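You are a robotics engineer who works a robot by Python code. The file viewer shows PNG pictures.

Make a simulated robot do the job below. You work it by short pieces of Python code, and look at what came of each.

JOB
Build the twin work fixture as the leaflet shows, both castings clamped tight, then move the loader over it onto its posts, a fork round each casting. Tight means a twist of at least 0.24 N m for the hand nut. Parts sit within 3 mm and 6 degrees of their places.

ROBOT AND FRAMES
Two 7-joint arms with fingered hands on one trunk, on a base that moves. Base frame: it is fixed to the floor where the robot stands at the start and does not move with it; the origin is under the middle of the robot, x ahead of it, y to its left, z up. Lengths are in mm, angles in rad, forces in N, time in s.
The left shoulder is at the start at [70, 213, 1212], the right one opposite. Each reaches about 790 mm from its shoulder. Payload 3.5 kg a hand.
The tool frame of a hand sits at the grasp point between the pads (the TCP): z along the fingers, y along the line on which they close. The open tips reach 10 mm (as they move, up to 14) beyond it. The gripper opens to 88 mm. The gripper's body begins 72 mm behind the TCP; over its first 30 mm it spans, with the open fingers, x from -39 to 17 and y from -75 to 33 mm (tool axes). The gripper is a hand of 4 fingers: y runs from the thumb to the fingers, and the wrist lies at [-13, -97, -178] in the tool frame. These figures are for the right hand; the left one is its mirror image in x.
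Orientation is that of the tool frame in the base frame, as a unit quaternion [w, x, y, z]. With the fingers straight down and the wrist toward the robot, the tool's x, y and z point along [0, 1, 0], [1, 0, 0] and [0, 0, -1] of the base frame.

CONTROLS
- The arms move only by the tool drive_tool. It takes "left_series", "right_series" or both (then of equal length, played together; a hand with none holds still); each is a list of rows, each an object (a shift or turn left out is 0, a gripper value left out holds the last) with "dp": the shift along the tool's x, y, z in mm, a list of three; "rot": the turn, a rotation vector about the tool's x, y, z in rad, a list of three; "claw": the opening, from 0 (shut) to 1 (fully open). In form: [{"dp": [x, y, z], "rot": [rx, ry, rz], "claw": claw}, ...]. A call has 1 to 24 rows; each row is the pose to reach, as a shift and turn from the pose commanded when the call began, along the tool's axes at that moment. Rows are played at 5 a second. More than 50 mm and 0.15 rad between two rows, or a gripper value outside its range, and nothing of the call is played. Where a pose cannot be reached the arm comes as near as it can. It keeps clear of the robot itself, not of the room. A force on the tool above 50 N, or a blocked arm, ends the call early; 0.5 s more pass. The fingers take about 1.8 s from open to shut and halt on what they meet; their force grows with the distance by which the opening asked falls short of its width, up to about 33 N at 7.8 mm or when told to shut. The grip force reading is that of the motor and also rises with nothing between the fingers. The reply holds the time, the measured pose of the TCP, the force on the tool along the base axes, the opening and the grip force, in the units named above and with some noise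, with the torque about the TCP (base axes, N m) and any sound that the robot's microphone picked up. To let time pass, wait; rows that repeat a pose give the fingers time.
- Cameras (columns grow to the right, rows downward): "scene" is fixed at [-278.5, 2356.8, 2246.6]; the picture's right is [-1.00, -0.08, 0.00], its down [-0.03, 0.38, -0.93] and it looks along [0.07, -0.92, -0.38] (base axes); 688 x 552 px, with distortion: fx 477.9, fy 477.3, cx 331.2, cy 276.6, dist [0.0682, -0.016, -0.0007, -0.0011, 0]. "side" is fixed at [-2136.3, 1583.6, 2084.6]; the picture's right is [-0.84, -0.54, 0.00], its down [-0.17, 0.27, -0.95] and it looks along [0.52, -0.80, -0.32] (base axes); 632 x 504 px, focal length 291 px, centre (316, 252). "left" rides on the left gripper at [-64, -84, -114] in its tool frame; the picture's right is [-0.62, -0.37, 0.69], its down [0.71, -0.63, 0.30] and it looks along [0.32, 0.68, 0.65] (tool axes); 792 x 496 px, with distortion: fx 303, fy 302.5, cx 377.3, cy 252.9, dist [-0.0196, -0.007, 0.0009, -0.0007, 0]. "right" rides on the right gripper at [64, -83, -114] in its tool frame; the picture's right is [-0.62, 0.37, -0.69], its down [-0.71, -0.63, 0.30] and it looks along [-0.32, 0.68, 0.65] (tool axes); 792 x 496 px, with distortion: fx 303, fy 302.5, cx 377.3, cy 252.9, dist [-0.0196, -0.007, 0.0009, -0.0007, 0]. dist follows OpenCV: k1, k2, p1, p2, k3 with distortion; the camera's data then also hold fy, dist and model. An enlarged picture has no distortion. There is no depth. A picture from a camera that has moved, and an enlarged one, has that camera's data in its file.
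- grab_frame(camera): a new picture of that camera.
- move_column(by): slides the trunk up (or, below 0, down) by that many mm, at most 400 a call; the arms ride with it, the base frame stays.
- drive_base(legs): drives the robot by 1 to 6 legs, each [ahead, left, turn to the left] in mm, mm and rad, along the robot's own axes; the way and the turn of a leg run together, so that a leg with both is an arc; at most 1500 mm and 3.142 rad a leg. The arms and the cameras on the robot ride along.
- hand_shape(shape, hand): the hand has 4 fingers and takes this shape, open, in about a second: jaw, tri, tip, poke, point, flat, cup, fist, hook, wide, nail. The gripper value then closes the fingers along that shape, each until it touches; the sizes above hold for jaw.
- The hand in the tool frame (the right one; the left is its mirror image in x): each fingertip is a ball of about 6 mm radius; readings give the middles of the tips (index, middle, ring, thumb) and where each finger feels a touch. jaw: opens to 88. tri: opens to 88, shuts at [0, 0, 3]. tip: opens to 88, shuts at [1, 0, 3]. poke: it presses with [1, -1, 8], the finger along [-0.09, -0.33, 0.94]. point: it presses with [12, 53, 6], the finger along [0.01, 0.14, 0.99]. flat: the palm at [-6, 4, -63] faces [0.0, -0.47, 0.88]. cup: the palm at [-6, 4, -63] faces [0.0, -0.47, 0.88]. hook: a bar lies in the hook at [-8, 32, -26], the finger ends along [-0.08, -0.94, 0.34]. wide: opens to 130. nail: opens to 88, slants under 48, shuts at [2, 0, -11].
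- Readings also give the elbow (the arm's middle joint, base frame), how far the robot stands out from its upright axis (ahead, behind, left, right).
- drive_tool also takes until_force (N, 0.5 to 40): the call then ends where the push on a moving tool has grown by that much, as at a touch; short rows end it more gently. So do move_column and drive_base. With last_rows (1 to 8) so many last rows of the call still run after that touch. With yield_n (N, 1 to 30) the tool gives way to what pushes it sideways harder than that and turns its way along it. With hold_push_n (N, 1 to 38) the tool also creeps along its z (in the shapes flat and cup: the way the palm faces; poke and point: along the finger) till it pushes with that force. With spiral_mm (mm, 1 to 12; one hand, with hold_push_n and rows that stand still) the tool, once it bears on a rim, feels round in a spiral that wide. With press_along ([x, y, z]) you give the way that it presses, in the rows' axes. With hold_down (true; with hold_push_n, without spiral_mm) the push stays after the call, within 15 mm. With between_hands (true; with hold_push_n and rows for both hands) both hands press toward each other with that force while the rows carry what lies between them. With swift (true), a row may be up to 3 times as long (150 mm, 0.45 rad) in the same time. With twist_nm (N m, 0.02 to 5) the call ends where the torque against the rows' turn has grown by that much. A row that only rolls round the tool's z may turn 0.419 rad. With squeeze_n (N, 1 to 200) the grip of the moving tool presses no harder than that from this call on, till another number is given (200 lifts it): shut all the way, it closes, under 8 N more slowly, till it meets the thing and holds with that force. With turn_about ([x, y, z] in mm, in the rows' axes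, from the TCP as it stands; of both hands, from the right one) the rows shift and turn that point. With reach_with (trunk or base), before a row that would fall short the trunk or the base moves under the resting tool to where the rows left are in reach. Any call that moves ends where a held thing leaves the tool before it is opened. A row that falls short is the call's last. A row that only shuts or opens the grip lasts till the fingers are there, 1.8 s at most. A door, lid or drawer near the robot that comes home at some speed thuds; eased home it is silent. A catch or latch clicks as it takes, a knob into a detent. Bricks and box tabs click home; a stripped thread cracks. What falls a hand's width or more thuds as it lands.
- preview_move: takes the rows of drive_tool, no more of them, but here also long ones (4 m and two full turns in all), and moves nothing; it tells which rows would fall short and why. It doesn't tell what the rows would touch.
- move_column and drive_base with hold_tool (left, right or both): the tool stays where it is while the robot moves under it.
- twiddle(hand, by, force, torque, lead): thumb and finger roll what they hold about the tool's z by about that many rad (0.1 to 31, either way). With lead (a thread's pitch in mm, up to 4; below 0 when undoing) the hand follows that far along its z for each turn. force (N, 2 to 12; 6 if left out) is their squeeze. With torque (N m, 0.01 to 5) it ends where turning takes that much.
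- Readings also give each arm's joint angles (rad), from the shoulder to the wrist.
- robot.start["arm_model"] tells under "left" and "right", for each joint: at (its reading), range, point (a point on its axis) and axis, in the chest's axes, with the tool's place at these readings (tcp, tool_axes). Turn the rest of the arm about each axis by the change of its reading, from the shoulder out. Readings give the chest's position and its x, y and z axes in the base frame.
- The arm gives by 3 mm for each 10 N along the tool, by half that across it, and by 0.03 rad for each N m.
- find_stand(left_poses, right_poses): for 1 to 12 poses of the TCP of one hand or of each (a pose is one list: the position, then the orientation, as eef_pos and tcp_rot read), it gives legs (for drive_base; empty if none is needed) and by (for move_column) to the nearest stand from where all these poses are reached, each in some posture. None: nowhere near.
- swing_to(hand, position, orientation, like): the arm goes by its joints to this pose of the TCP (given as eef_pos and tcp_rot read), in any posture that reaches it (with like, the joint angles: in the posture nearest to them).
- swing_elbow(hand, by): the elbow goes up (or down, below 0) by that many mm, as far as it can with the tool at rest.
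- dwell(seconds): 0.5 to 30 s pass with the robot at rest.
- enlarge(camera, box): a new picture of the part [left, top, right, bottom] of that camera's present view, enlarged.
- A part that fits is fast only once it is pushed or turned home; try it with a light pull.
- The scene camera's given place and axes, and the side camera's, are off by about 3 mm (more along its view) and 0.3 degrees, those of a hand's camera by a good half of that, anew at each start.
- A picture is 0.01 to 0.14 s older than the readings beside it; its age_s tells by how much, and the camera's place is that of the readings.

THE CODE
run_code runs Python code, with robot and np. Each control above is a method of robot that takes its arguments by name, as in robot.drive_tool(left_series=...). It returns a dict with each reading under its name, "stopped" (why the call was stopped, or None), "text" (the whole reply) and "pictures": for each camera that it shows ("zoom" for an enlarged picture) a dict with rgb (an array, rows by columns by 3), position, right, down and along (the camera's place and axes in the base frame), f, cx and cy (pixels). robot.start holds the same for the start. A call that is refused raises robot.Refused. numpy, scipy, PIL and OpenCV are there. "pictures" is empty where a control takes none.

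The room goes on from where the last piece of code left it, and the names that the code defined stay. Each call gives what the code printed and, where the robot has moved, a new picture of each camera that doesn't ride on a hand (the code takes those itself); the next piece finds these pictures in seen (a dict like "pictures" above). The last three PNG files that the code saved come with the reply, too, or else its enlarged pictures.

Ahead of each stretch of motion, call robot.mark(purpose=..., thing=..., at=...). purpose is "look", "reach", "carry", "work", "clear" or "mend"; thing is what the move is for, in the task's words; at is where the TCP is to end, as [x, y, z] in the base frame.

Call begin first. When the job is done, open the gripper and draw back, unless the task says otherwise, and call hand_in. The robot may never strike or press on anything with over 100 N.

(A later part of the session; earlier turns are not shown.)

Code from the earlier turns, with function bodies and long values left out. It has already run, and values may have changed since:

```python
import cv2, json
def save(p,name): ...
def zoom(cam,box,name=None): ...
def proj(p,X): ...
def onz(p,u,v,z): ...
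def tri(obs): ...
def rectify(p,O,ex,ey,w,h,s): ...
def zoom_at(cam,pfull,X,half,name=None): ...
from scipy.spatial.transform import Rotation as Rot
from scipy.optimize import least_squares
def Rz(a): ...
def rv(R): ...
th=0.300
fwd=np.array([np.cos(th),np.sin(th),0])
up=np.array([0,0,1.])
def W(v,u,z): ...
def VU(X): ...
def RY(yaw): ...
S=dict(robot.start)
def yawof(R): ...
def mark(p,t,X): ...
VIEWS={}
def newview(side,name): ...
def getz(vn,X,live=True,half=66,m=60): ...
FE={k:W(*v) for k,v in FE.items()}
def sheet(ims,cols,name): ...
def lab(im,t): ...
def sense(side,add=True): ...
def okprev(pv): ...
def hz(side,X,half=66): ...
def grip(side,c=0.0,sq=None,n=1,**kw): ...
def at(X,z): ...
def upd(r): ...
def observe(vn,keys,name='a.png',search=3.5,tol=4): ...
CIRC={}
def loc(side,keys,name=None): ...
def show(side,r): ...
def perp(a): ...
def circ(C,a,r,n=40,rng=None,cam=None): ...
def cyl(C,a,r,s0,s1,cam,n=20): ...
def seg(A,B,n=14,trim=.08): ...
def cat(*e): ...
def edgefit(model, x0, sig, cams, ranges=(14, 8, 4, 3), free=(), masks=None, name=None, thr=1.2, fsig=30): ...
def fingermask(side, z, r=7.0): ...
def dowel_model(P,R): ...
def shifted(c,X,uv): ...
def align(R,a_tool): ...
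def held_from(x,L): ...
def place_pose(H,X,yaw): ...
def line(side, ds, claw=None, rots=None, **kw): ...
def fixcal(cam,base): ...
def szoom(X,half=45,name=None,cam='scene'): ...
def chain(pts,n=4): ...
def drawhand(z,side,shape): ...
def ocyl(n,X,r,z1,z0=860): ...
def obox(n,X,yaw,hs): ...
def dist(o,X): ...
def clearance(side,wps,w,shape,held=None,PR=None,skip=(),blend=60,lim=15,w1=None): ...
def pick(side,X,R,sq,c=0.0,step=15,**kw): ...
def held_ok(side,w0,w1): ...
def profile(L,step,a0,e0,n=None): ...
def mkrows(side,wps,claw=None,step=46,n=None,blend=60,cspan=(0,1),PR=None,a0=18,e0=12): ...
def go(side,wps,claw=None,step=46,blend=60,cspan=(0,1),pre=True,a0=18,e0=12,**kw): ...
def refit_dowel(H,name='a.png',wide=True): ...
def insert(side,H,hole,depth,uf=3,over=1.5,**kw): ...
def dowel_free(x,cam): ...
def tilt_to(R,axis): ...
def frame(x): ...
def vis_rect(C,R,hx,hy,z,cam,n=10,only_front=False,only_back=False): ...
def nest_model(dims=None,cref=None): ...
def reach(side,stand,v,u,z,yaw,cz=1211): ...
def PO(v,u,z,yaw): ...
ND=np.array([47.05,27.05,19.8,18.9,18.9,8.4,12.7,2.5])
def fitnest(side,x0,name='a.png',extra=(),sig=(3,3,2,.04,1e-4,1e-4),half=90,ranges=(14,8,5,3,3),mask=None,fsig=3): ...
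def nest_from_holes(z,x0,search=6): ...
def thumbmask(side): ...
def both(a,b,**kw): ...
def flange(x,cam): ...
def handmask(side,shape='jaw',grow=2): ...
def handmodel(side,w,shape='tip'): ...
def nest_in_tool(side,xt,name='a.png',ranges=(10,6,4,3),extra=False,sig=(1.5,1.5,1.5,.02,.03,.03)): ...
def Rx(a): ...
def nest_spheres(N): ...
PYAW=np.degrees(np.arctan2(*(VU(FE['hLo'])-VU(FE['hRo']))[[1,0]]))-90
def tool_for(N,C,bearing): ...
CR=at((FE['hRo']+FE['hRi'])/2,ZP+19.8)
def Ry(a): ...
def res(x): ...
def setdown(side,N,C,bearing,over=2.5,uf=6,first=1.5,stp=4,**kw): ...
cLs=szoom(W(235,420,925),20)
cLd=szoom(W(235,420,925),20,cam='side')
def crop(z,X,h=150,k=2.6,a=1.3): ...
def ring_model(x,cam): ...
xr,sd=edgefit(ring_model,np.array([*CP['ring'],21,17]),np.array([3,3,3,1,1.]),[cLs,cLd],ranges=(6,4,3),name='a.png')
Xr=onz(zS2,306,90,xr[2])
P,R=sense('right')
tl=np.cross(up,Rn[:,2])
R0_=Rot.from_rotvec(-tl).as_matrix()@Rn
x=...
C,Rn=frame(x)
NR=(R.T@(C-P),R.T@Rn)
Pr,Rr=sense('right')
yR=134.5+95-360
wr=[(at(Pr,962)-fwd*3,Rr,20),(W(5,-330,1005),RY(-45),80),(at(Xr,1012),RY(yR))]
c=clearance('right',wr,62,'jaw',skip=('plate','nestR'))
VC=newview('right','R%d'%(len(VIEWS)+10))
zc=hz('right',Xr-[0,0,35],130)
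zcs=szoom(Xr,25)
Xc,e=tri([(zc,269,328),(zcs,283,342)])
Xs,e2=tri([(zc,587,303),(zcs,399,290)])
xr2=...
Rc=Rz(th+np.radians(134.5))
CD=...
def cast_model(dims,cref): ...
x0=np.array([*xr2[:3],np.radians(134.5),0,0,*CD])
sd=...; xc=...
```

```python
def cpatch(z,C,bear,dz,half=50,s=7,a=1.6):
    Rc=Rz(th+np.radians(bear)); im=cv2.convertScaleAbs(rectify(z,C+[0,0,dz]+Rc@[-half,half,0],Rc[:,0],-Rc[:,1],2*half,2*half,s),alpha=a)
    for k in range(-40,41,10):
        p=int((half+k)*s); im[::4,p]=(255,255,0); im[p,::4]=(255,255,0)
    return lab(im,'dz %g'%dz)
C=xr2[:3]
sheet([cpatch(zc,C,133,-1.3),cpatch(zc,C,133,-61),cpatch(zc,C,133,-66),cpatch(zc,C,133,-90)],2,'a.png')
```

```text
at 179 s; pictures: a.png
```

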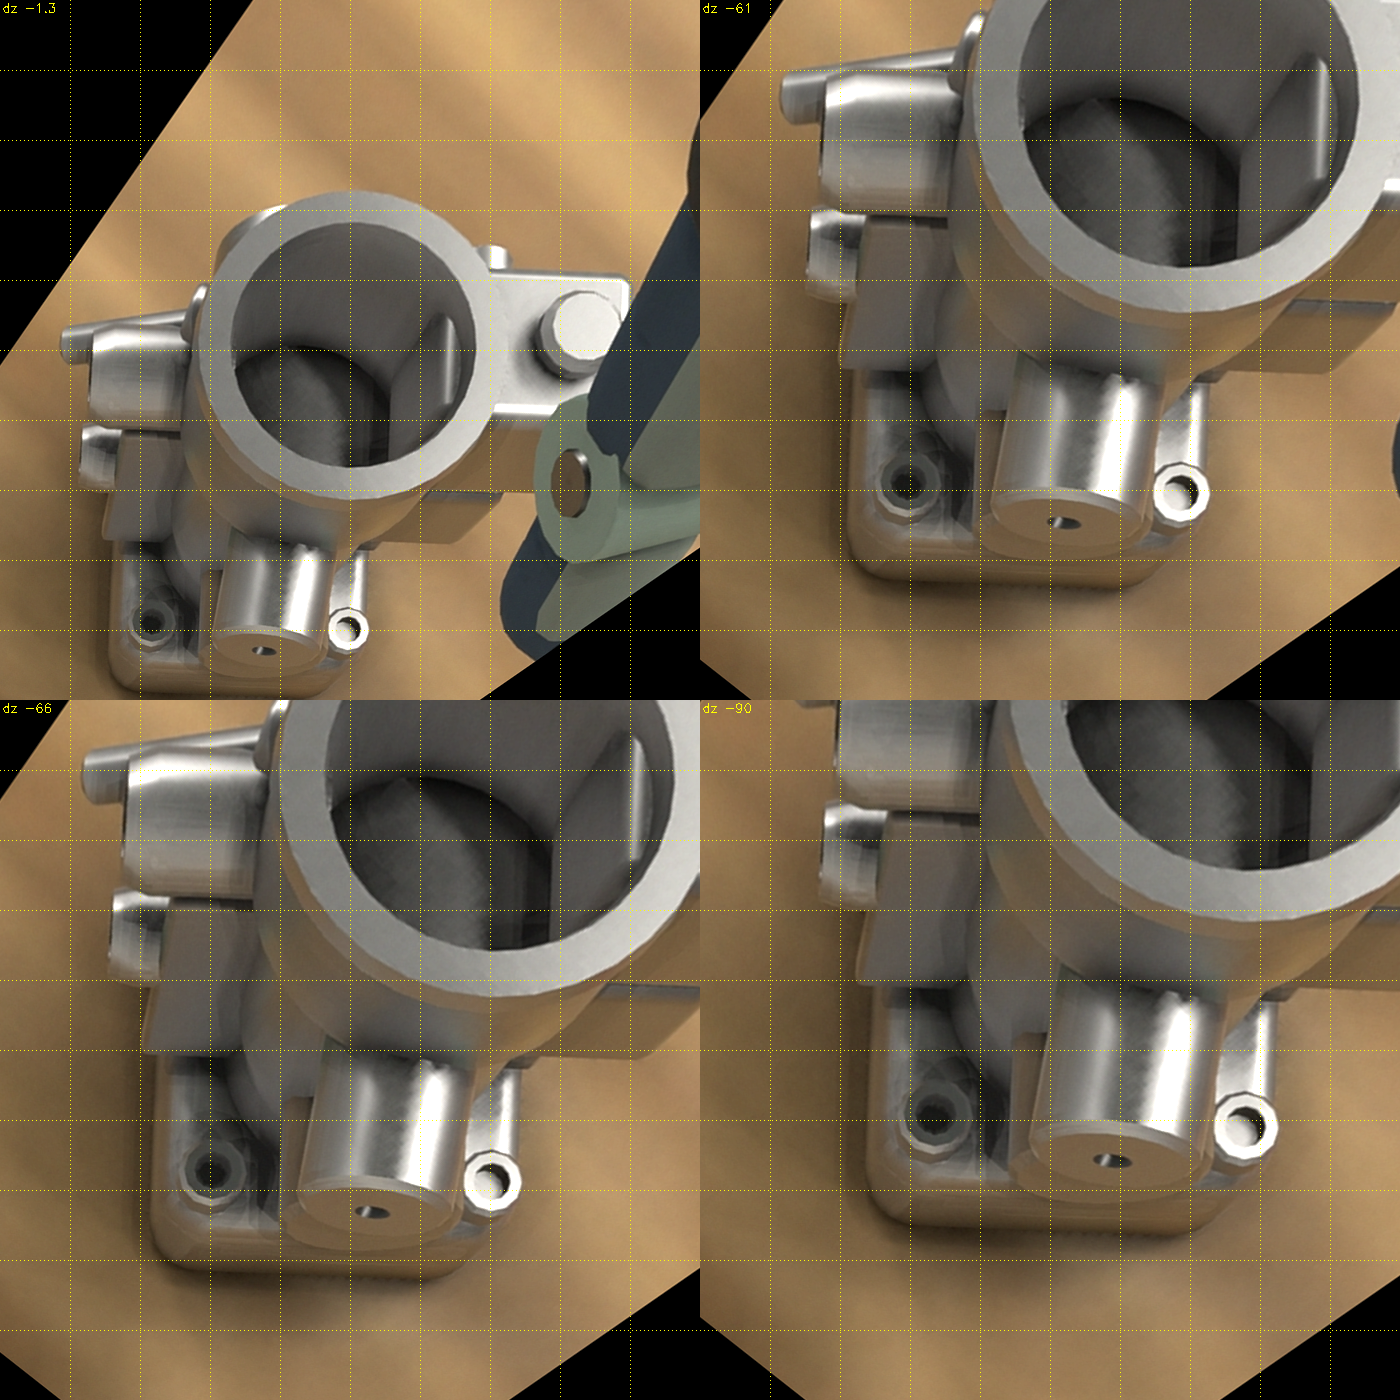

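```python
def cast_model2(cref,side_hidden=()):
    C0,R0=cref
    def m(x,cam):
        C,R=frame(x); a=R[:,2]; dc=R0.T@(cam-C0)
        e=[circ(C,a,22,56),circ(C,a,17.3,44),circ(C+R@[33.2,3.4,-1.3],a,5.2,24)]
        for sx in(1,-1):
            for sy in(1,-1):
                if sx*dc[0]+sy*dc[1]>-.3*np.hypot(dc[0],dc[1]): c=C+R@[19.55*sx,19.55*sy,-61]; e+=[circ(c,a,4,18),circ(c,a,2.1,12)]
        e+=[seg(C+R@[23,14.6,-4],C+R@[41,14.6,-4],8),seg(C+R@[23,-7.8,-4],C+R@[41,-7.8,-4],8)] if False else []
        return cat(*e)
    return m
def fitcast(side,x0,name='a.png',extra=(),sig=(2,2,2,.03,1e-4,1e-4),half=150,ranges=(8,5,3,3),mask=True,fsig=4):
    sense(side); z=hz(side,np.array(x0[:3])-[0,0,28],half); cams=[z]+list(extra)
    x,sd=edgefit(cast_model2(frame(x0)),np.array(x0,float),np.array(sig),cams,free=tuple(range(1,len(cams))),fsig=fsig,name=name,ranges=ranges,masks=[handmask(side,grow=0)(z) if mask else None]+[None]*len(extra))
    C,R=frame(x); print('casting',VU(C),'bearing %.2f'%np.degrees(x[3]),'tilt',np.degrees(x[4:6]),'base',VU(C+R@[0,0,-90.3]),'sd',sd[:3],np.degrees(sd[3:]),edgefit.off[1:].ravel()); return x
def in_tool(side,x):
    P,R=sense(side); C,Rn=frame(x); return R.T@(C-P),R.T@Rn
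def x_from(side,N):
    P,R=sense(side); C=P+R@N[0]; Rn=R@N[1]; tl=np.cross(up,Rn[:,2]); R0_=Rot.from_rotvec(-tl).as_matrix()@Rn
    return np.array([*C,np.arctan2(R0_[1,0],R0_[0,0])-th,tl[0],tl[1]])
xc=fitcast('right',[*xr2[:3],np.radians(131.1),0,0],mask=False)
RR=RY(-131); PR_=xc[:3]-RR@np.array([0,0,-6.5])
rows=mkrows('right',[(PR_+[0,0,22],RR,8),(PR_,RR)],claw=58/88,step=16,e0=6); rows.append(dict(rows[-1],claw=0.0))
assert okprev(robot.preview_move(right_series=rows))
r=upd(robot.drive_tool(right_series=rows,squeeze_n=28)); show('right',r); print(S['right_fingertips'])
assert held_ok('right',20,50)
KR=in_tool('right',fitcast('right',xc,'b.png',ranges=(12,8,5,3),sig=(2,2,2,.03,.01,.01))); print(KR[0])
mark('carry','casting',at(CR,1006))
r=line('right',[[0,0,z] for z in(2,5,9,13)]); print(S['right_fingertips'])
KR=in_tool('right',fitcast('right',x_from('right',KR),'c.png',ranges=(10,6,4,3),sig=(2,2,2,.03,.03,.03))); print(KR[0])
```

```text
casting [  48.44 -581.44  969.87] bearing 130.50 tilt [0. 0.] base [  48.44 -581.44  879.57] sd [0.09 0.06 0.16] [0.12 0.01 0.01] []
right vuz [  49.65 -579.81  963.56] yaw -130.6 tilt [0.11 0.1 ] F [-0.67 -1.15 -0.1 ] M [0.0, 0.01, 0.03] w 29.7 gf 28.0 stop: None t 181.6
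    right_touch : [[5.7, 18.3, 2.6], [-5.6, 17.9, 4.8], None, [0.4, -22.3, 2.1]]
[[7.1, 20.0, 3.0], [-8.5, 21.5, 3.5], [-20.8, -6.2, -50.8], [-0.1, -24.6, 1.8]]
casting [  48.17 -580.78  968.43] bearing 129.66 tilt [-0.75  0.52] base [  47.04 -581.67  878.14] sd [0.2  0.16 0.3 ] [0.22 0.13 0.09] []
[-0.49  1.68 -4.87]
right vuz [  47.63 -580.43  976.63] yaw -130.8 tilt [0.09 0.31] F [-0.79  0.14 -2.1 ] M [-0.01, 0.0, 0.0] w 27.7 gf 28.0 stop: None t 182.8
    right_touch : [[5.9, 17.4, 2.9], [-7.2, 17.6, 3.1], None, [0.3, -24.2, 1.6]]
[[6.4, 20.2, 2.9], [-9.5, 20.4, 2.7], [-21.7, -3.8, -54.8], [-0.2, -26.2, 3.3]]
casting [  46.28 -580.58  980.68] bearing 131.48 tilt [-1.27  0.36] base [  45.14 -582.32  890.41] sd [0.19 0.16 0.3 ] [0.26 0.14 0.11] []
[-0.93  0.97 -4.06]
at 183 s; pictures: scene, side, a.png, b.png, c.png
```

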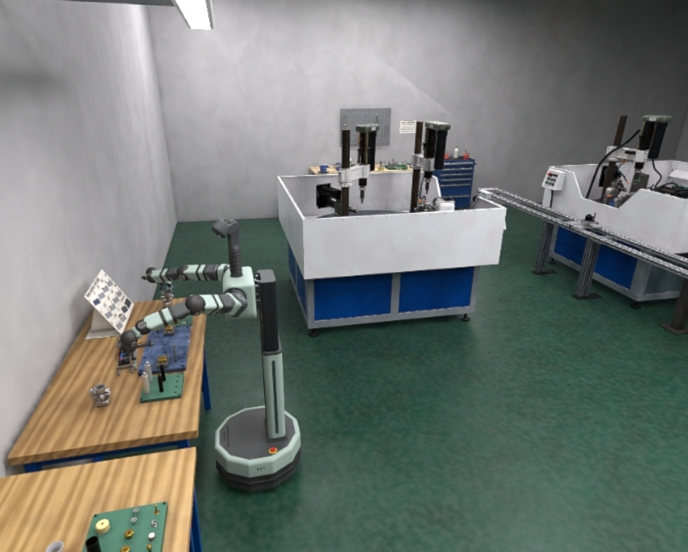

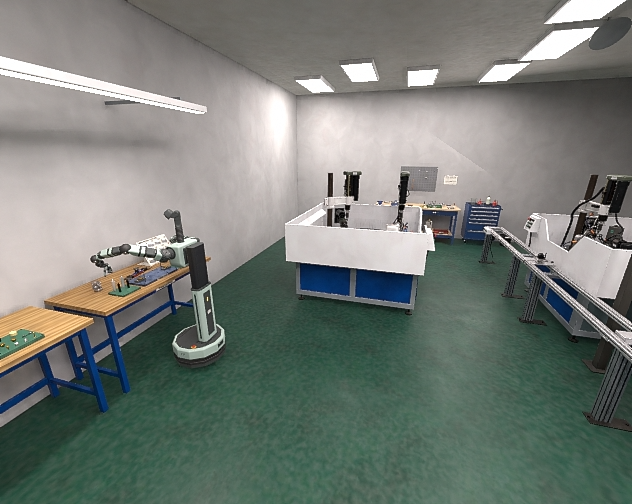

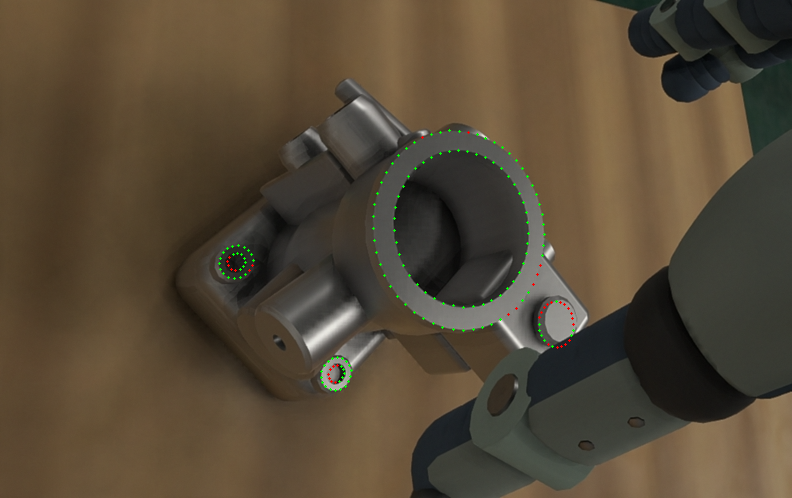

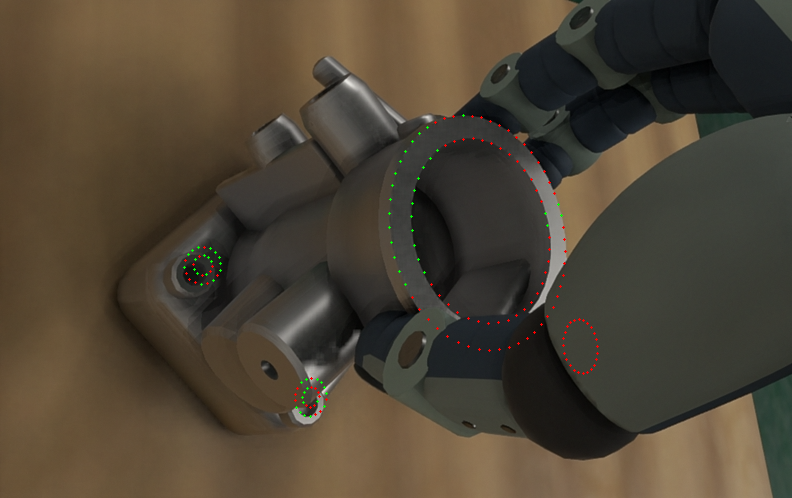

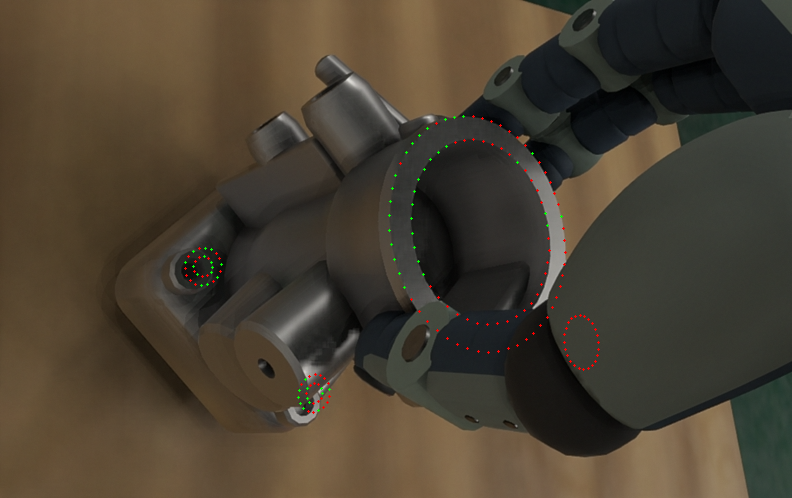

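```python
def fitcast(side,x0,name='a.png',extra=(),sig=(2,2,2,.03,1e-4,1e-4),half=150,ranges=(8,5,3,3),mask=True,fsig=4,z=None):
    sense(side); z=hz(side,np.array(x0[:3])-[0,0,28],half) if z is None else z; cams=[z]+list(extra); fitcast.z=z
    x,sd=edgefit(cast_model2(frame(x0)),np.array(x0,float),np.array(sig),cams,free=tuple(range(1,len(cams))),fsig=fsig,name=name,ranges=ranges,masks=[thumbmask(side)(z) if mask else None]+[None]*len(extra))
    C,R=frame(x); print('casting',VU(C),'bearing %.2f'%np.degrees(x[3]),'tilt',np.degrees(x[4:6]),'base',VU(C+R@[0,0,-90.3]),'sd',sd[:3],np.degrees(sd[3:]),edgefit.off[1:].ravel()); return x
x0=x_from('right',KR); z=hz('right',x0[:3]-[0,0,28],150)
x1=fitcast('right',x0,None,ranges=(6,4,3),sig=(2,2,2,.03,.03,.03),z=z)
C1,_=frame(x1)
def res(x):
    C,R=frame(x); return np.concatenate([(proj(z,C+R@np.array([-19.55,-19.55,-61]))[0]-[193,272]),(proj(z,C+R@np.array([19.55,-19.55,-61]))[0]-[302,410]),(proj(z,C)-proj(z,C1))[0],(x[:3]-x1[:3])/1.5])
x2=least_squares(res,x1).x
x2=fitcast('right',x2,'a.png',ranges=(4,3,3),sig=(2,2,2,.03,.03,.03),z=z,extra=[szoom(C1-[0,0,30],20)])
KR=in_tool('right',x2); print(KR[0])
```

```text
casting [  46.02 -580.68  980.4 ] bearing 130.66 tilt [-0.64  0.77] base [  44.55 -581.28  890.11] sd [0.14 0.13 0.2 ] [0.25 0.13 0.1 ] []
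casting [  47.35 -580.31  982.74] bearing 127.50 tilt [ 2.6  -1.29] base [  50.51 -577.    892.56] sd [0.15 0.14 0.19] [0.22 0.12 0.12] [3.84 2.94]
[-0.31  0.06 -6.12]
at 183 s; pictures: a.png
```

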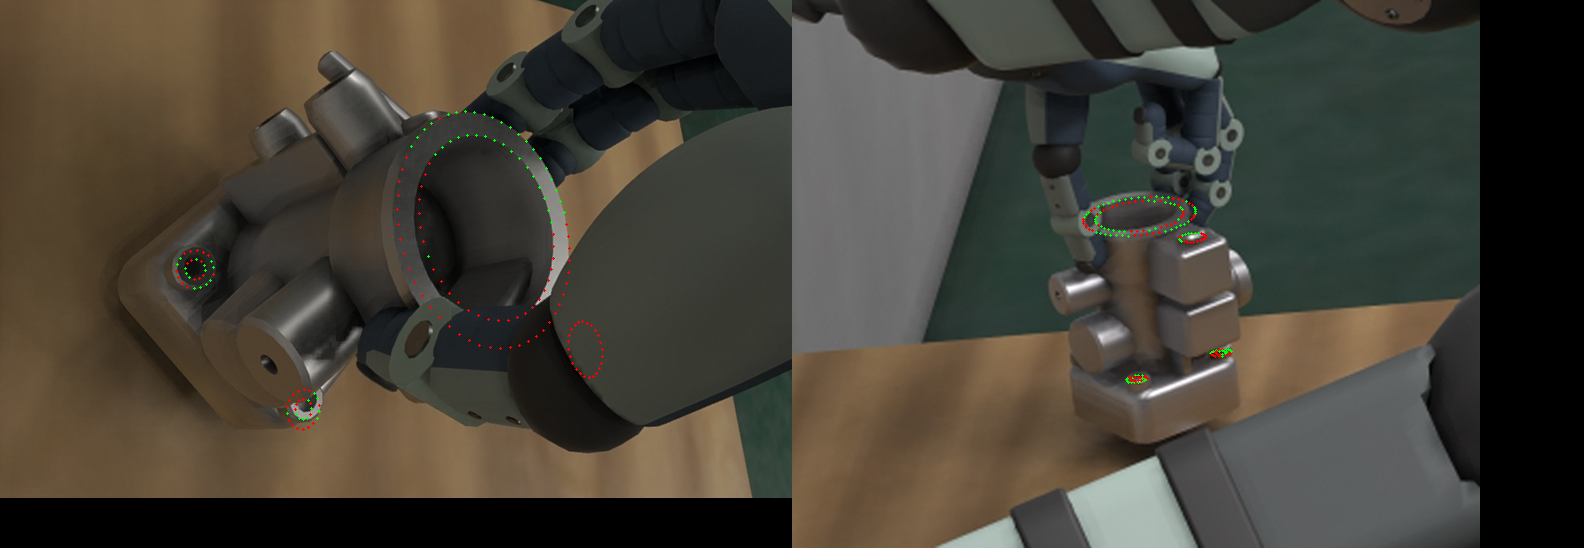

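```python
def rrect(b,rc,n=5,m=8):
    P_=[];N_=[]
    for k in range(4):
        a0=k*np.pi/2; c=np.array([np.cos(a0+np.pi/4),np.sin(a0+np.pi/4)])*np.sqrt(2)*(b-rc); n0=np.array([np.cos(a0),np.sin(a0)]); t0=np.array([-n0[1],n0[0]])
        for s in np.linspace(-1,1,m+2)[1:-1]: P_.append(n0*b+t0*s*(b-rc)); N_.append(n0)
        for a in np.linspace(a0,a0+np.pi/2,n): nn=np.array([np.cos(a),np.sin(a)]); P_.append(c+rc*nn); N_.append(nn)
    return np.array(P_),np.array(N_)
CB=np.array([25.6,6.0,89.5,-5,-35,-26])
def cast_model2(cref,free=False):
    C0,R0=cref
    def m(x,cam):
        C,R=frame(x); a=R[:,2]; dc=R0.T@(cam-C0); d=x[6:] if free else CB
        e=[circ(C,a,21.9,56),circ(C,a,17.3,44),circ(C+R@[33.2,3.4,-1.0],a,5.0,20)]
        for sx in(1,-1):
            for sy in(1,-1):
                if sx*dc[0]+sy*dc[1]>-.3*np.hypot(dc[0],dc[1]): c=C+R@[19.55*sx,19.55*sy,-61]; e+=[circ(c,a,4,14),circ(c,a,2.1,8)]
        P0,N0=rrect(25.6,6); P_,N_=rrect(d[0],d[1]); fr=((dc[:2]-P0)*N0).sum(1)>.15*np.hypot(dc[0],dc[1])
        X=np.c_[P_,np.full(len(P_),-d[2])][fr]; Tn=np.c_[-N_[:,1],N_[:,0],0*N_[:,0]][fr]; e.append((C+X@R.T,Tn@R.T))
        if dc[2]<2.2*np.hypot(dc[0],dc[1])*.6:
            dd=dc[:2]/np.hypot(dc[0],dc[1])
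            for sg in(1,-1):
                nn=sg*np.array([-dd[1],dd[0]]); p=np.sign(nn)*(d[0]-d[1])+nn*d[1]; e.append(seg(C+R@[*p,-86],C+R@[*p,-69],8))
        if dc[1]<0: e+=[circ(C+R@d[3:6],R[:,1],1.6,10)]
        if dc[1]>0: e+=[circ(C+R@[0,42.5,-43.8],R[:,1],12.2,24),circ(C+R@[0,42.5,-43.8],R[:,1],8.6,20)]
        return cat(*e)
    return m
x0=np.array([*xr[:3],np.radians(9.4),0,0,*CB])
xl_,sd=edgefit(cast_model2(frame(x0),True),x0,np.array([1,1,1,.03,1e-4,1e-4,1,2,1.5,1e-3,1e-3,1e-3]),[cLs,cLd],free=(1,),fsig=2,name='a.png',ranges=(6,4,3,2)); print(VU(xl_[:3]),np.degrees(xl_[3]),xl_[6:9],sd[6:9])
x0=np.array([*xc[:6],*xl_[6:]])
xq,sd=edgefit(cast_model2(frame(x0),True),x0,np.array([1,1,1,.03,1e-4,1e-4,.5,1,1,1,1,1]),[zc,zcs],free=(1,),fsig=4,name='b.png',ranges=(6,4,3,2)); print(VU(xq[:3]),np.degrees(xq[3]),xq[6:],sd[6:])
```

```text
[236.65 418.69 970.6 ] 9.332295082647079 [25.89  8.07 90.31] [0.12 0.55 0.12]
[  48.62 -581.4   970.16] 130.5329202791749 [ 25.7    7.3   88.92  -5.19 -35.48 -26.11] [0.09 0.37 0.23 0.16 0.13 0.32]
at 183 s; pictures: a.png, b.png
```

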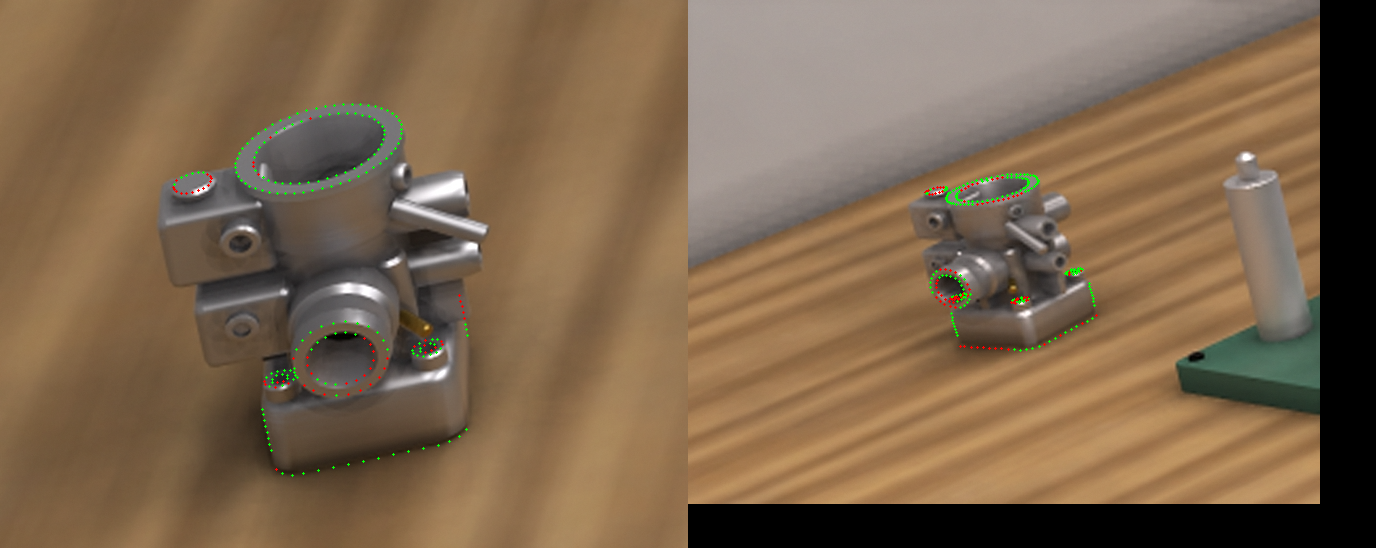

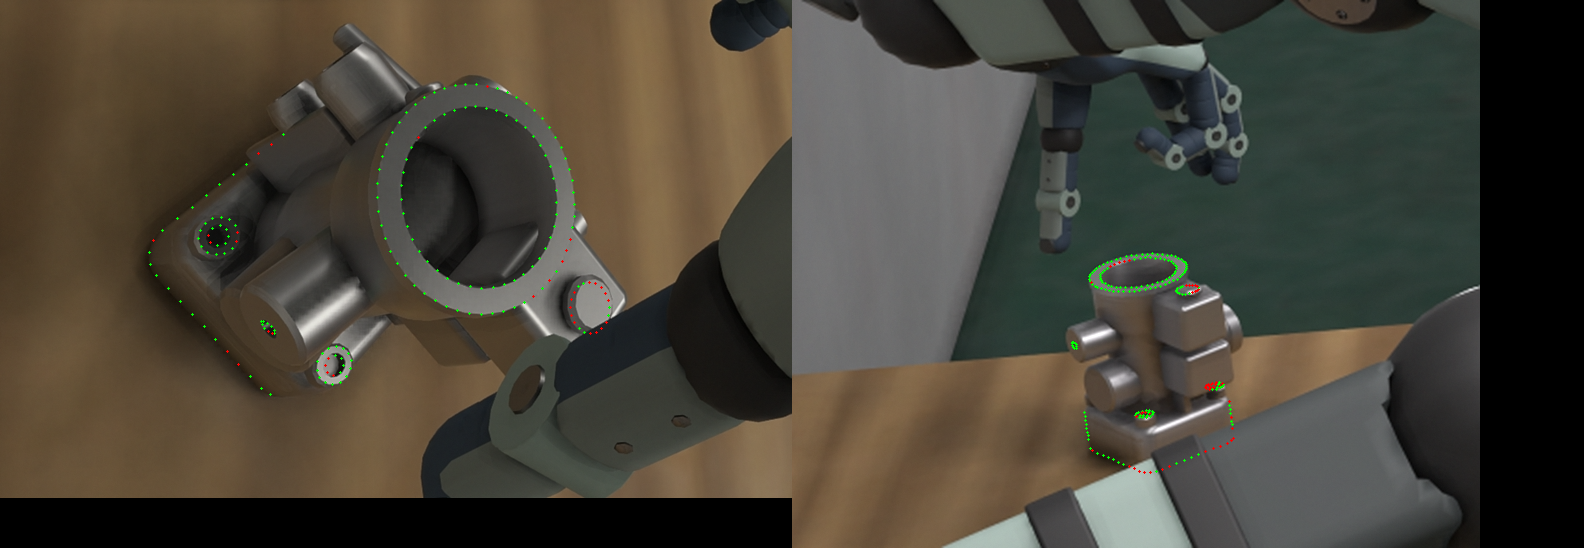

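```python
import inspect, time
CB=np.array([25.8,7.6,89.5,-5.2,-35.5,-26.1])
P,R=sense('right'); print(VU(P),yawof(R),S['right_grip_width'],S['right_touch'],S['right_wrist_force'],S['right_moment'])
x0=np.array([*(P+R@[0,0.5,-5.5]),np.radians(130.5),0,0])
x=fitcast('right',x0,'a.png',sig=(2,2,2,.04,.03,.03))
print(in_tool('right',x))
```

```text
[  47.63 -580.43  976.63] -130.7565203256227 27.7 [[5.9, 17.4, 2.9], [-7.2, 17.6, 3.1], None, [0.3, -24.2, 1.6]] [-0.8, -0.1, -2.1] [-0.01, 0.0, 0.0]
casting [  48.6  -579.72  983.31] bearing 129.52 tilt [ 0.01 -0.5 ] base [  49.36 -579.93  893.01] sd [0.09 0.09 0.14] [0.12 0.07 0.06] []
(array([ 0.26, -1.2 , -6.68]), array([[-0.99, -0.17, -0.01],
       [-0.17,  0.99, -0.  ],
       [ 0.01,  0.  , -1.  ]]))
at 183 s; pictures: a.png
```

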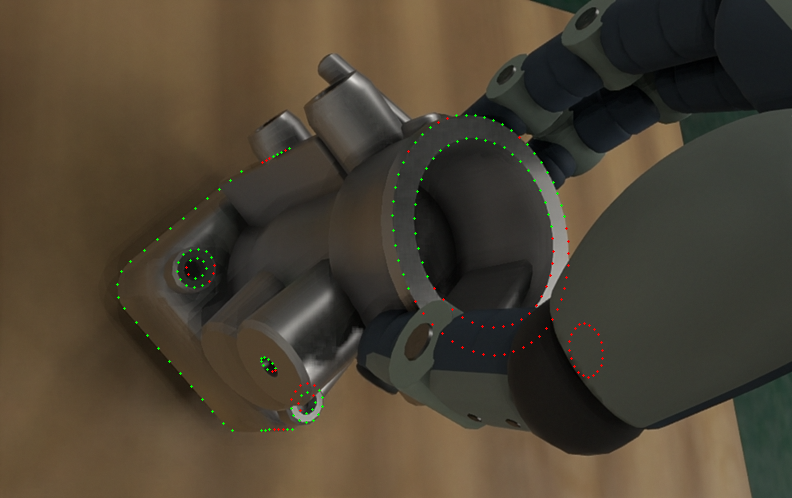

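```python
KR=in_tool('right',x); xr_held=x.copy()
CRm=W(1.4,-169.1,922.1)
Ph,Rh=tool_for(KR,at(CRm,935+6+90.3),-90+PYAW); print(VU(Ph),yawof(Rh))
def castspheres(N):
    sp=[]
    for a in(-19,0,19):
        for b in(-19,0,19): sp.append([a,b,-83,7.5]); sp.append([a,b,-66,7.5])
    sp+=[[0,32,-43.8,12.5],[0,0,-20,22],[0,0,-45,24],[30,3,-8,10],[30,3,-30,12],[-5,-28,-26,9],[-35,0,-25,8]]
    sp=np.array(sp,float); sp[:,:3]=N[0]+sp[:,:3]@N[1].T; return sp
P,R=sense('right')
Pm=W(15,-385,1020); Rm=RY(-61)
w1=[(W(40,-520,1004),RY(-108)),(Pm,Rm)]
w2=[(W(3,-250,Ph[2]+1),RY(-15)),(Ph,Rh)]
clearance('right',w1,40,'tri',held=castspheres(KR),skip=('castR',),lim=25)
clearance('right',w2,40,'tri',held=castspheres(KR),skip=('castR',),PR=(Pm,Rm),lim=25)
r1=mkrows('right',w1,step=19,a0=2.5,e0=6); r2=mkrows('right',w2,step=19,a0=4,e0=3,PR=(Pm,Rm)); print(len(r1),len(r2))
allr=mkrows('right',w1+w2,step=46); print(len(allr), robot.preview_move(right_series=allr)['text'])
```

```text
[   2.63 -169.23 1024.62] 9.177462553574019
clearance {'bench': (14.6, '0%', 'held'), 'nutA': (17.1, '53%', 'held')}
clearance {'nestR': (18.8, '100%', 'held'), 'd3': (14.4, '94%', 'held'), 'bossR': (5.8, '100%', 'held'), 'studR': (11.9, '100%', 'held'), 'd4': (17.5, '100%', 'held')}
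25 25
20 every row is in reach
right fingertips at the last pose, as now bent (base frame): [[869.0, 1.0, 1021.0], [877.0, -13.0, 1021.0], [860.0, -34.0, 1079.0], [831.0, -25.0, 1021.0]]
at 183 s; pictures: scene, side
```

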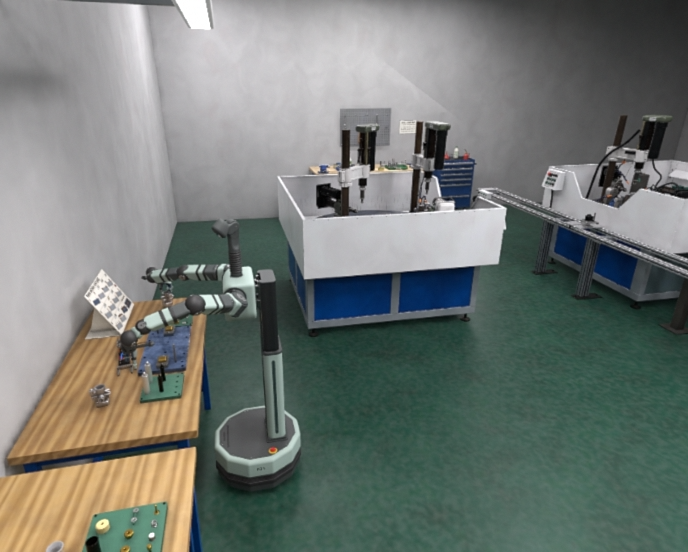

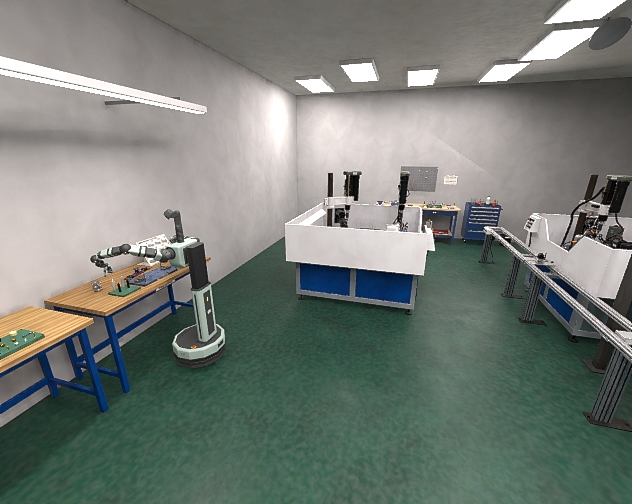

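```python
mark('carry','right casting',Ph-[0,0,19])
r=go('right',w1,step=20.5,a0=2.5,e0=6)
print(S.get('right_touch'))
x=fitcast('right',x_from('right',KR),'a.png',sig=(2,2,2,.04,.03,.03)); K2=in_tool('right',x); print(K2[0]-KR[0],np.degrees(rv(K2[1]@KR[1].T)))
```

```text
right vuz [  15.85 -385.31 1020.54] yaw -61.2 tilt [-0.31 -0.3 ] F [-0.15 -0.16 -1.7 ] M [0.03, 0.01, 0.01] w 27.5 gf 28.0 stop: None t 188.7
    right_touch : [[6.2, 17.3, 3.8], [-7.7, 18.0, 3.6], None, [-0.8, -23.1, 1.8]]
[[6.2, 17.3, 3.8], [-7.7, 18.0, 3.6], None, [-0.8, -23.1, 1.8]]
casting [  15.32 -384.33 1027.07] bearing -160.05 tilt [0.04 0.14] base [  15.14 -384.21  936.77] sd [0.06 0.12 0.15] [0.14 0.07 0.06] []
[-0.3   0.11  0.14] [ 0.31 -0.24 -0.92]
at 189 s; pictures: scene, side, a.png
```

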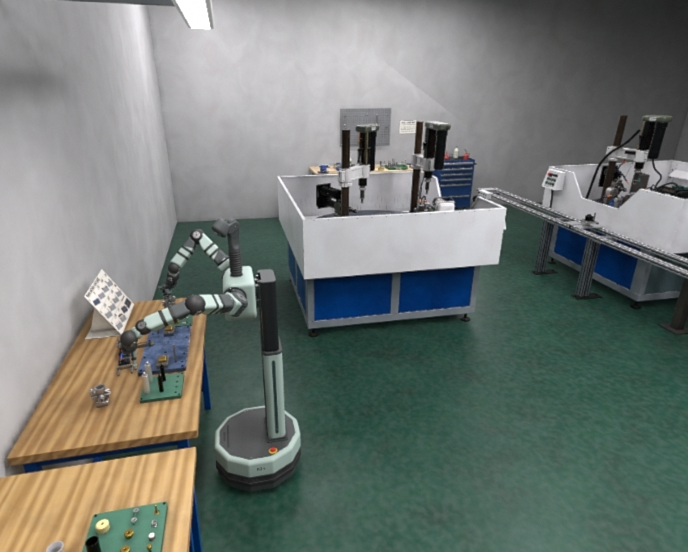

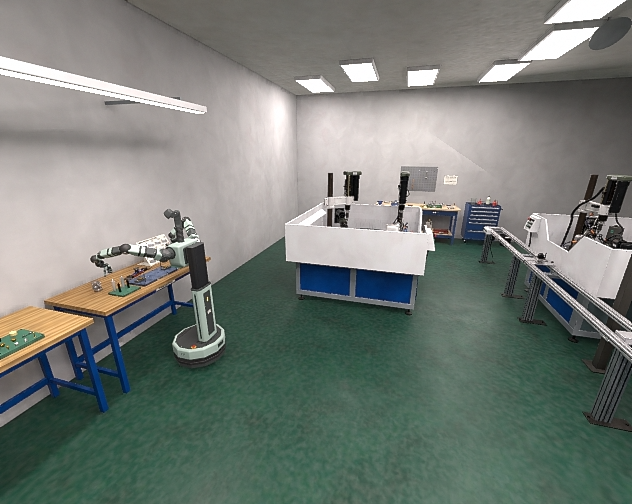

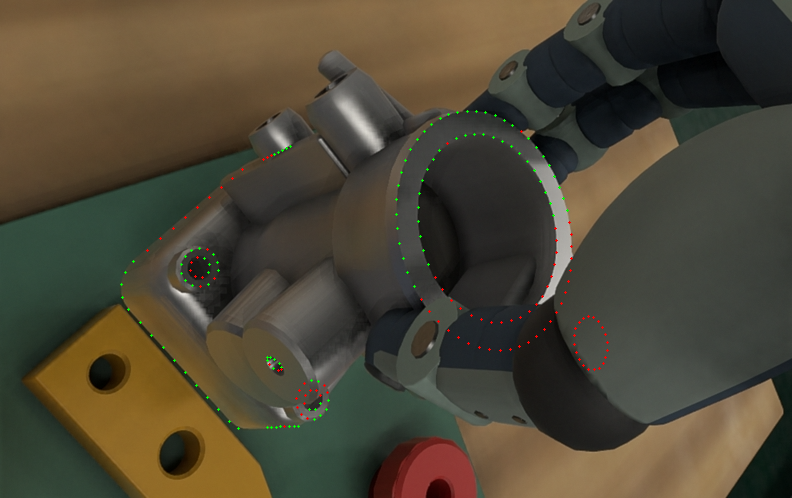

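```python
KR=K2
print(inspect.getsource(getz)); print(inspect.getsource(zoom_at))
vn=loc('right',['bNR','bFR','bNr','bFr','heelR','postR','postL','bNl','bFl'],'b.png'); VT3=vn
save(VIEWS[vn]['full'],'a.png')
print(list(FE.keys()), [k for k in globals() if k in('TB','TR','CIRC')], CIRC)
```

```text
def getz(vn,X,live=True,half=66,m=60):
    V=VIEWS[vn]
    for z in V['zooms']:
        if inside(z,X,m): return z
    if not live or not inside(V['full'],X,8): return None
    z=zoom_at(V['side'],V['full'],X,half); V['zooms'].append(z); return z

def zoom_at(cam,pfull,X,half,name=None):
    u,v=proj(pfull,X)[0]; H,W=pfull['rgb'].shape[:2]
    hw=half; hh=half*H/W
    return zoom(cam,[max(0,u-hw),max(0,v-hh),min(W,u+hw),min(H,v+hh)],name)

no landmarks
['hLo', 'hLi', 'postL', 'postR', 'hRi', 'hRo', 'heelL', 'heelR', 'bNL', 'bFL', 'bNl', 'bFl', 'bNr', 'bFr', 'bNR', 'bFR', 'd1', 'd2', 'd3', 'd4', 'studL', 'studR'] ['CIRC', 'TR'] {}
at 189 s; pictures: a.png
```

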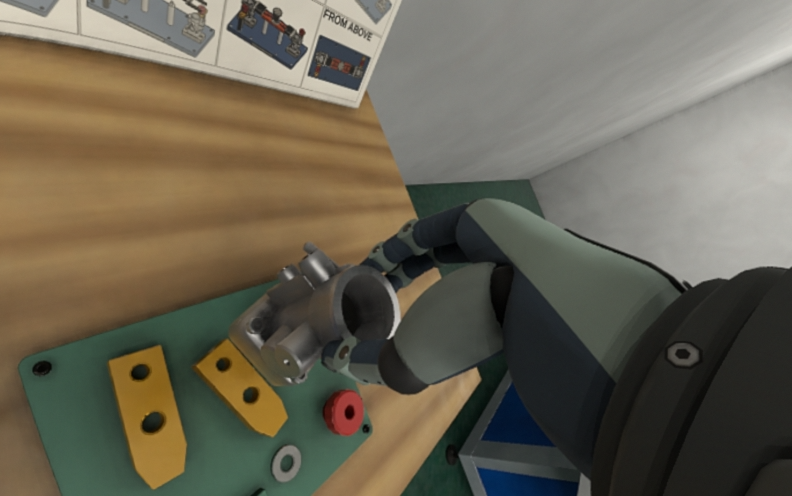

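```python
V=VIEWS[VT3]
for box in ([0,330,132,413],[70,335,230,435],[70,396,230,496],[170,335,330,435],[230,405,375,496],[290,370,422,453]):
    V['zooms'].append(zoom('right',box))
Ph,Rh=tool_for(KR,at(CRm,935+6+90.3),-90+PYAW)
w2=[(W(3,-250,Ph[2]+1),RY(-15)),(Ph,Rh)]
r=go('right',w2,step=20.5,a0=3,e0=3)
vn=loc('right',['bNR','bFR','bNr','bFr','heelR','postR','postL','bNl','bFl','bNL','bFL','heelL'],'b.png'); save(VIEWS[vn]['full'],'c.png')
x=fitcast('right',x_from('right',KR),'a.png',sig=(2,2,2,.04,.03,.03)); K2=in_tool('right',x); print(K2[0]-KR[0],np.degrees(rv(K2[1]@KR[1].T)))
```

```text
right vuz [   2.15 -166.98 1023.43] yaw 8.3 tilt [ 0.29 -0.4 ] F [-0.1   0.35 -2.1 ] M [0.02, 0.01, -0.01] w 26.7 gf 28.3 stop: None t 193.9
    right_touch : [[7.1, 17.9, 2.9], [-7.9, 17.1, 3.9], None, [1.2, -23.3, 1.7]]
R48 corr [ 0.51  0.12  0.51  1.32 -0.01 -0.76] {'bNr': 0.14, 'bFr': 0.06, 'postR': 0.12, 'postL': 0.13, 'bFl': 0.12}
casting [   0.94 -166.59 1031.3 ] bearing -90.47 tilt [0.1 0.1] base [   0.84 -166.39  941.  ] sd [0.13 0.05 0.15] [0.16 0.06 0.08] []
[ 1.07 -0.05  0.09] [ 0.06  0.2  -0.03]
at 194 s; pictures: scene, side, b.png, c.png, a.png
```

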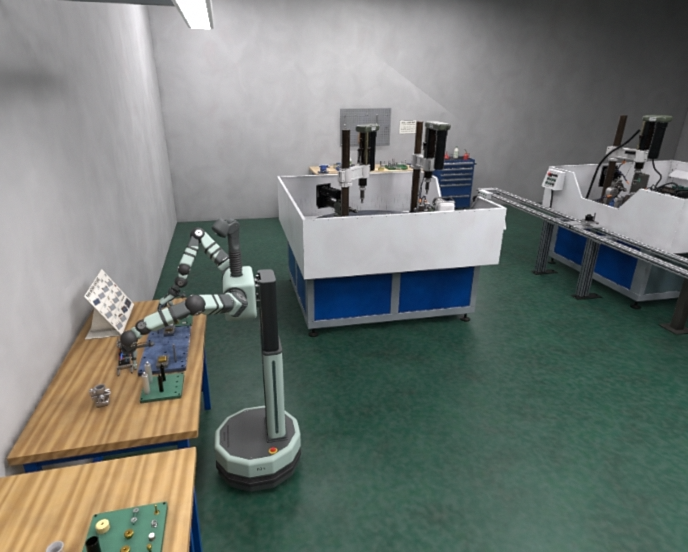

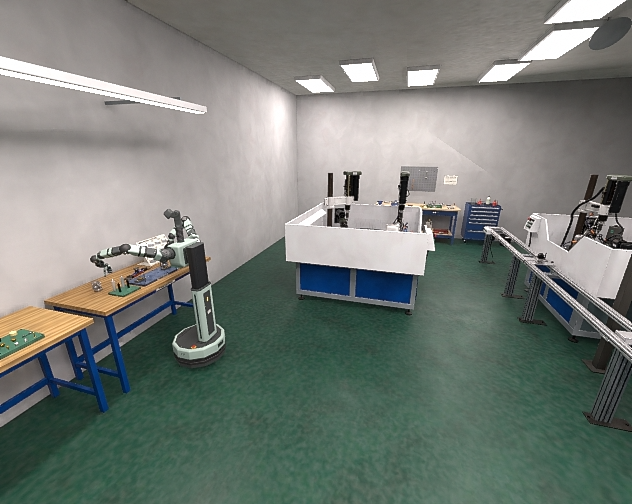

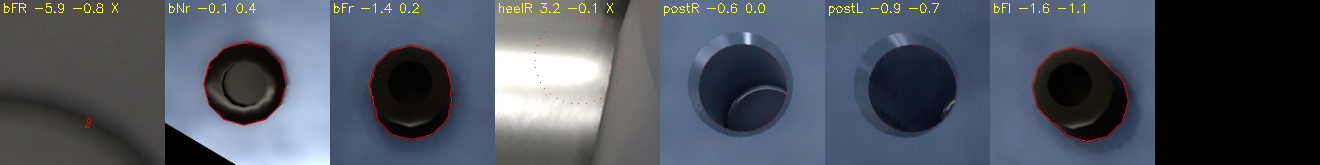

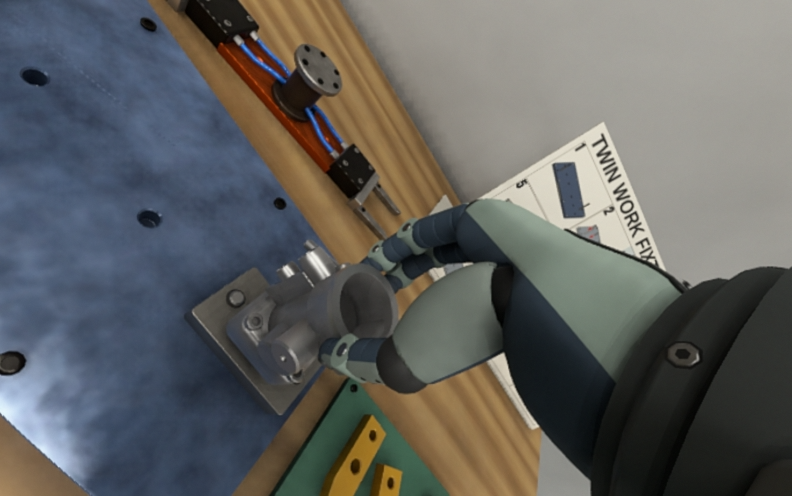

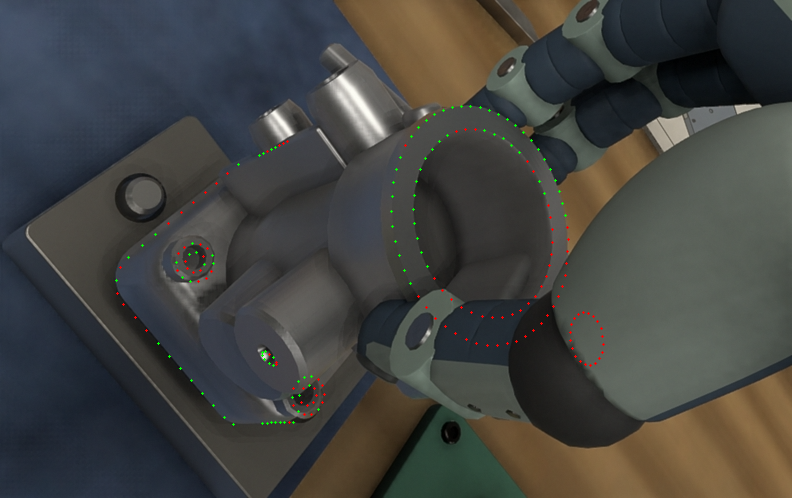

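```python
KR=K2; xc=x.copy()
print(ND)
def castmask(x,side,grow=3):
    def f(z):
        C,R=frame(x); m=handmask(side,'tri')(z).astype(np.uint8)
        P_,_=rrect(25.8+grow,7.6)
        pts=[C+R@[*p,h] for p in P_ for h in(-90,-62)]+[C+R@[22*np.cos(t),22*np.sin(t),0] for t in np.linspace(0,6.28,20)]
        cv2.fillConvexPoly(m,cv2.convexHull(proj(z,np.array(pts)).astype(np.int32)),1)
        for s in [[-35,0,-25,12],[0,32,-43.8,15],[30,3,-8,13],[30,3,-30,14],[-30,10,-60,12],[-30,10,-40,12]]:
            X=C+R@s[:3]; u,v=proj(z,X)[0]; cv2.circle(m,(int(u),int(v)),int(s[3]*z['f']/((X-z['position'])@z['along'])),1,-1)
        return m>0
    return f
xn=fitnest('right',np.array([*CRm,np.radians(89),0,0]),'a.png',sig=(2,2,.5,.03,1e-4,1e-4),half=130,ranges=(8,5,3,3),mask=castmask(xc,'right'))
```

```text
[47.05 27.05 19.8  18.9  18.9   8.4  12.7   2.5 ]
nest [   1.7  -169.09  921.63] bearing 88.56532062435821 tilt [-0. -0.] sd [0.09 0.05 0.24] []
at 194 s; pictures: a.png
```

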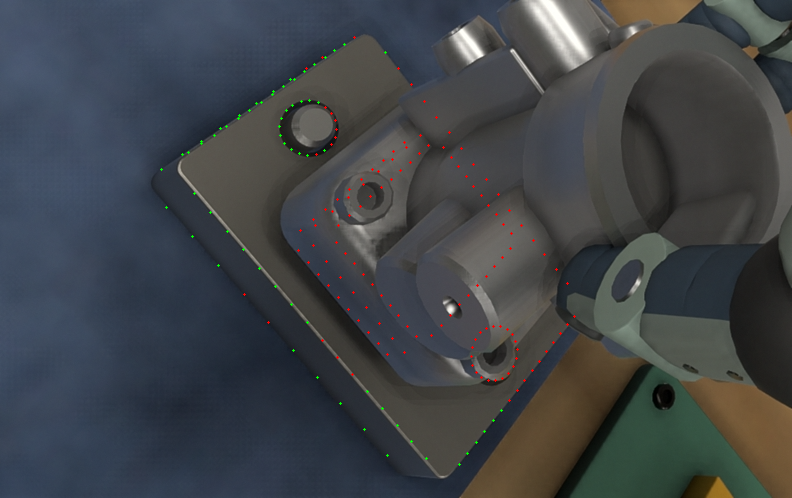

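```python
CRm=at(xn[:3],922.1)
r=setdown('right',KR,at(CRm,1012.4),-91.2,over=2.5,uf=6,first=2.5)
vn=loc('right',['bNr','bFr','postR','postL','bFl'],None)
x=fitcast('right',x_from('right',KR),'a.png',sig=(2,2,2,.04,.03,.03)); K2=in_tool('right',x); print(K2[0]-KR[0],np.degrees(rv(K2[1]@KR[1].T)))
```

```text
shift [ 0.75 -2.54  0.  ] rot [-0.1  -0.1  -0.73] down 18.89911585634775
right vuz [   2.82 -170.23 1005.34] yaw 7.8 tilt [ 0.5  -0.26] F [-0.42  0.34  3.8 ] M [0.01, 0.06, -0.02] w 26.6 gf 28.0 stop: None t 195.6
    right_touch : [[6.8, 17.1, 3.0], [-6.7, 17.6, 3.9], None, [0.6, -22.1, 1.9]]
R49 corr [-0.05 -0.01 -0.3  -0.15  0.31 -0.12] {'bFr': 0.03, 'postR': 0.03, 'postL': 0.06}
casting [   0.96 -169.5  1012.22] bearing -91.13 tilt [-0.16  0.23] base [   0.54 -169.63  921.92] sd [0.13 0.05 0.15] [0.13 0.05 0.08] []
[ 0.01 -0.2  -0.57] [ 0.42 -0.25  0.11]
at 196 s; pictures: scene, side, a.png
```

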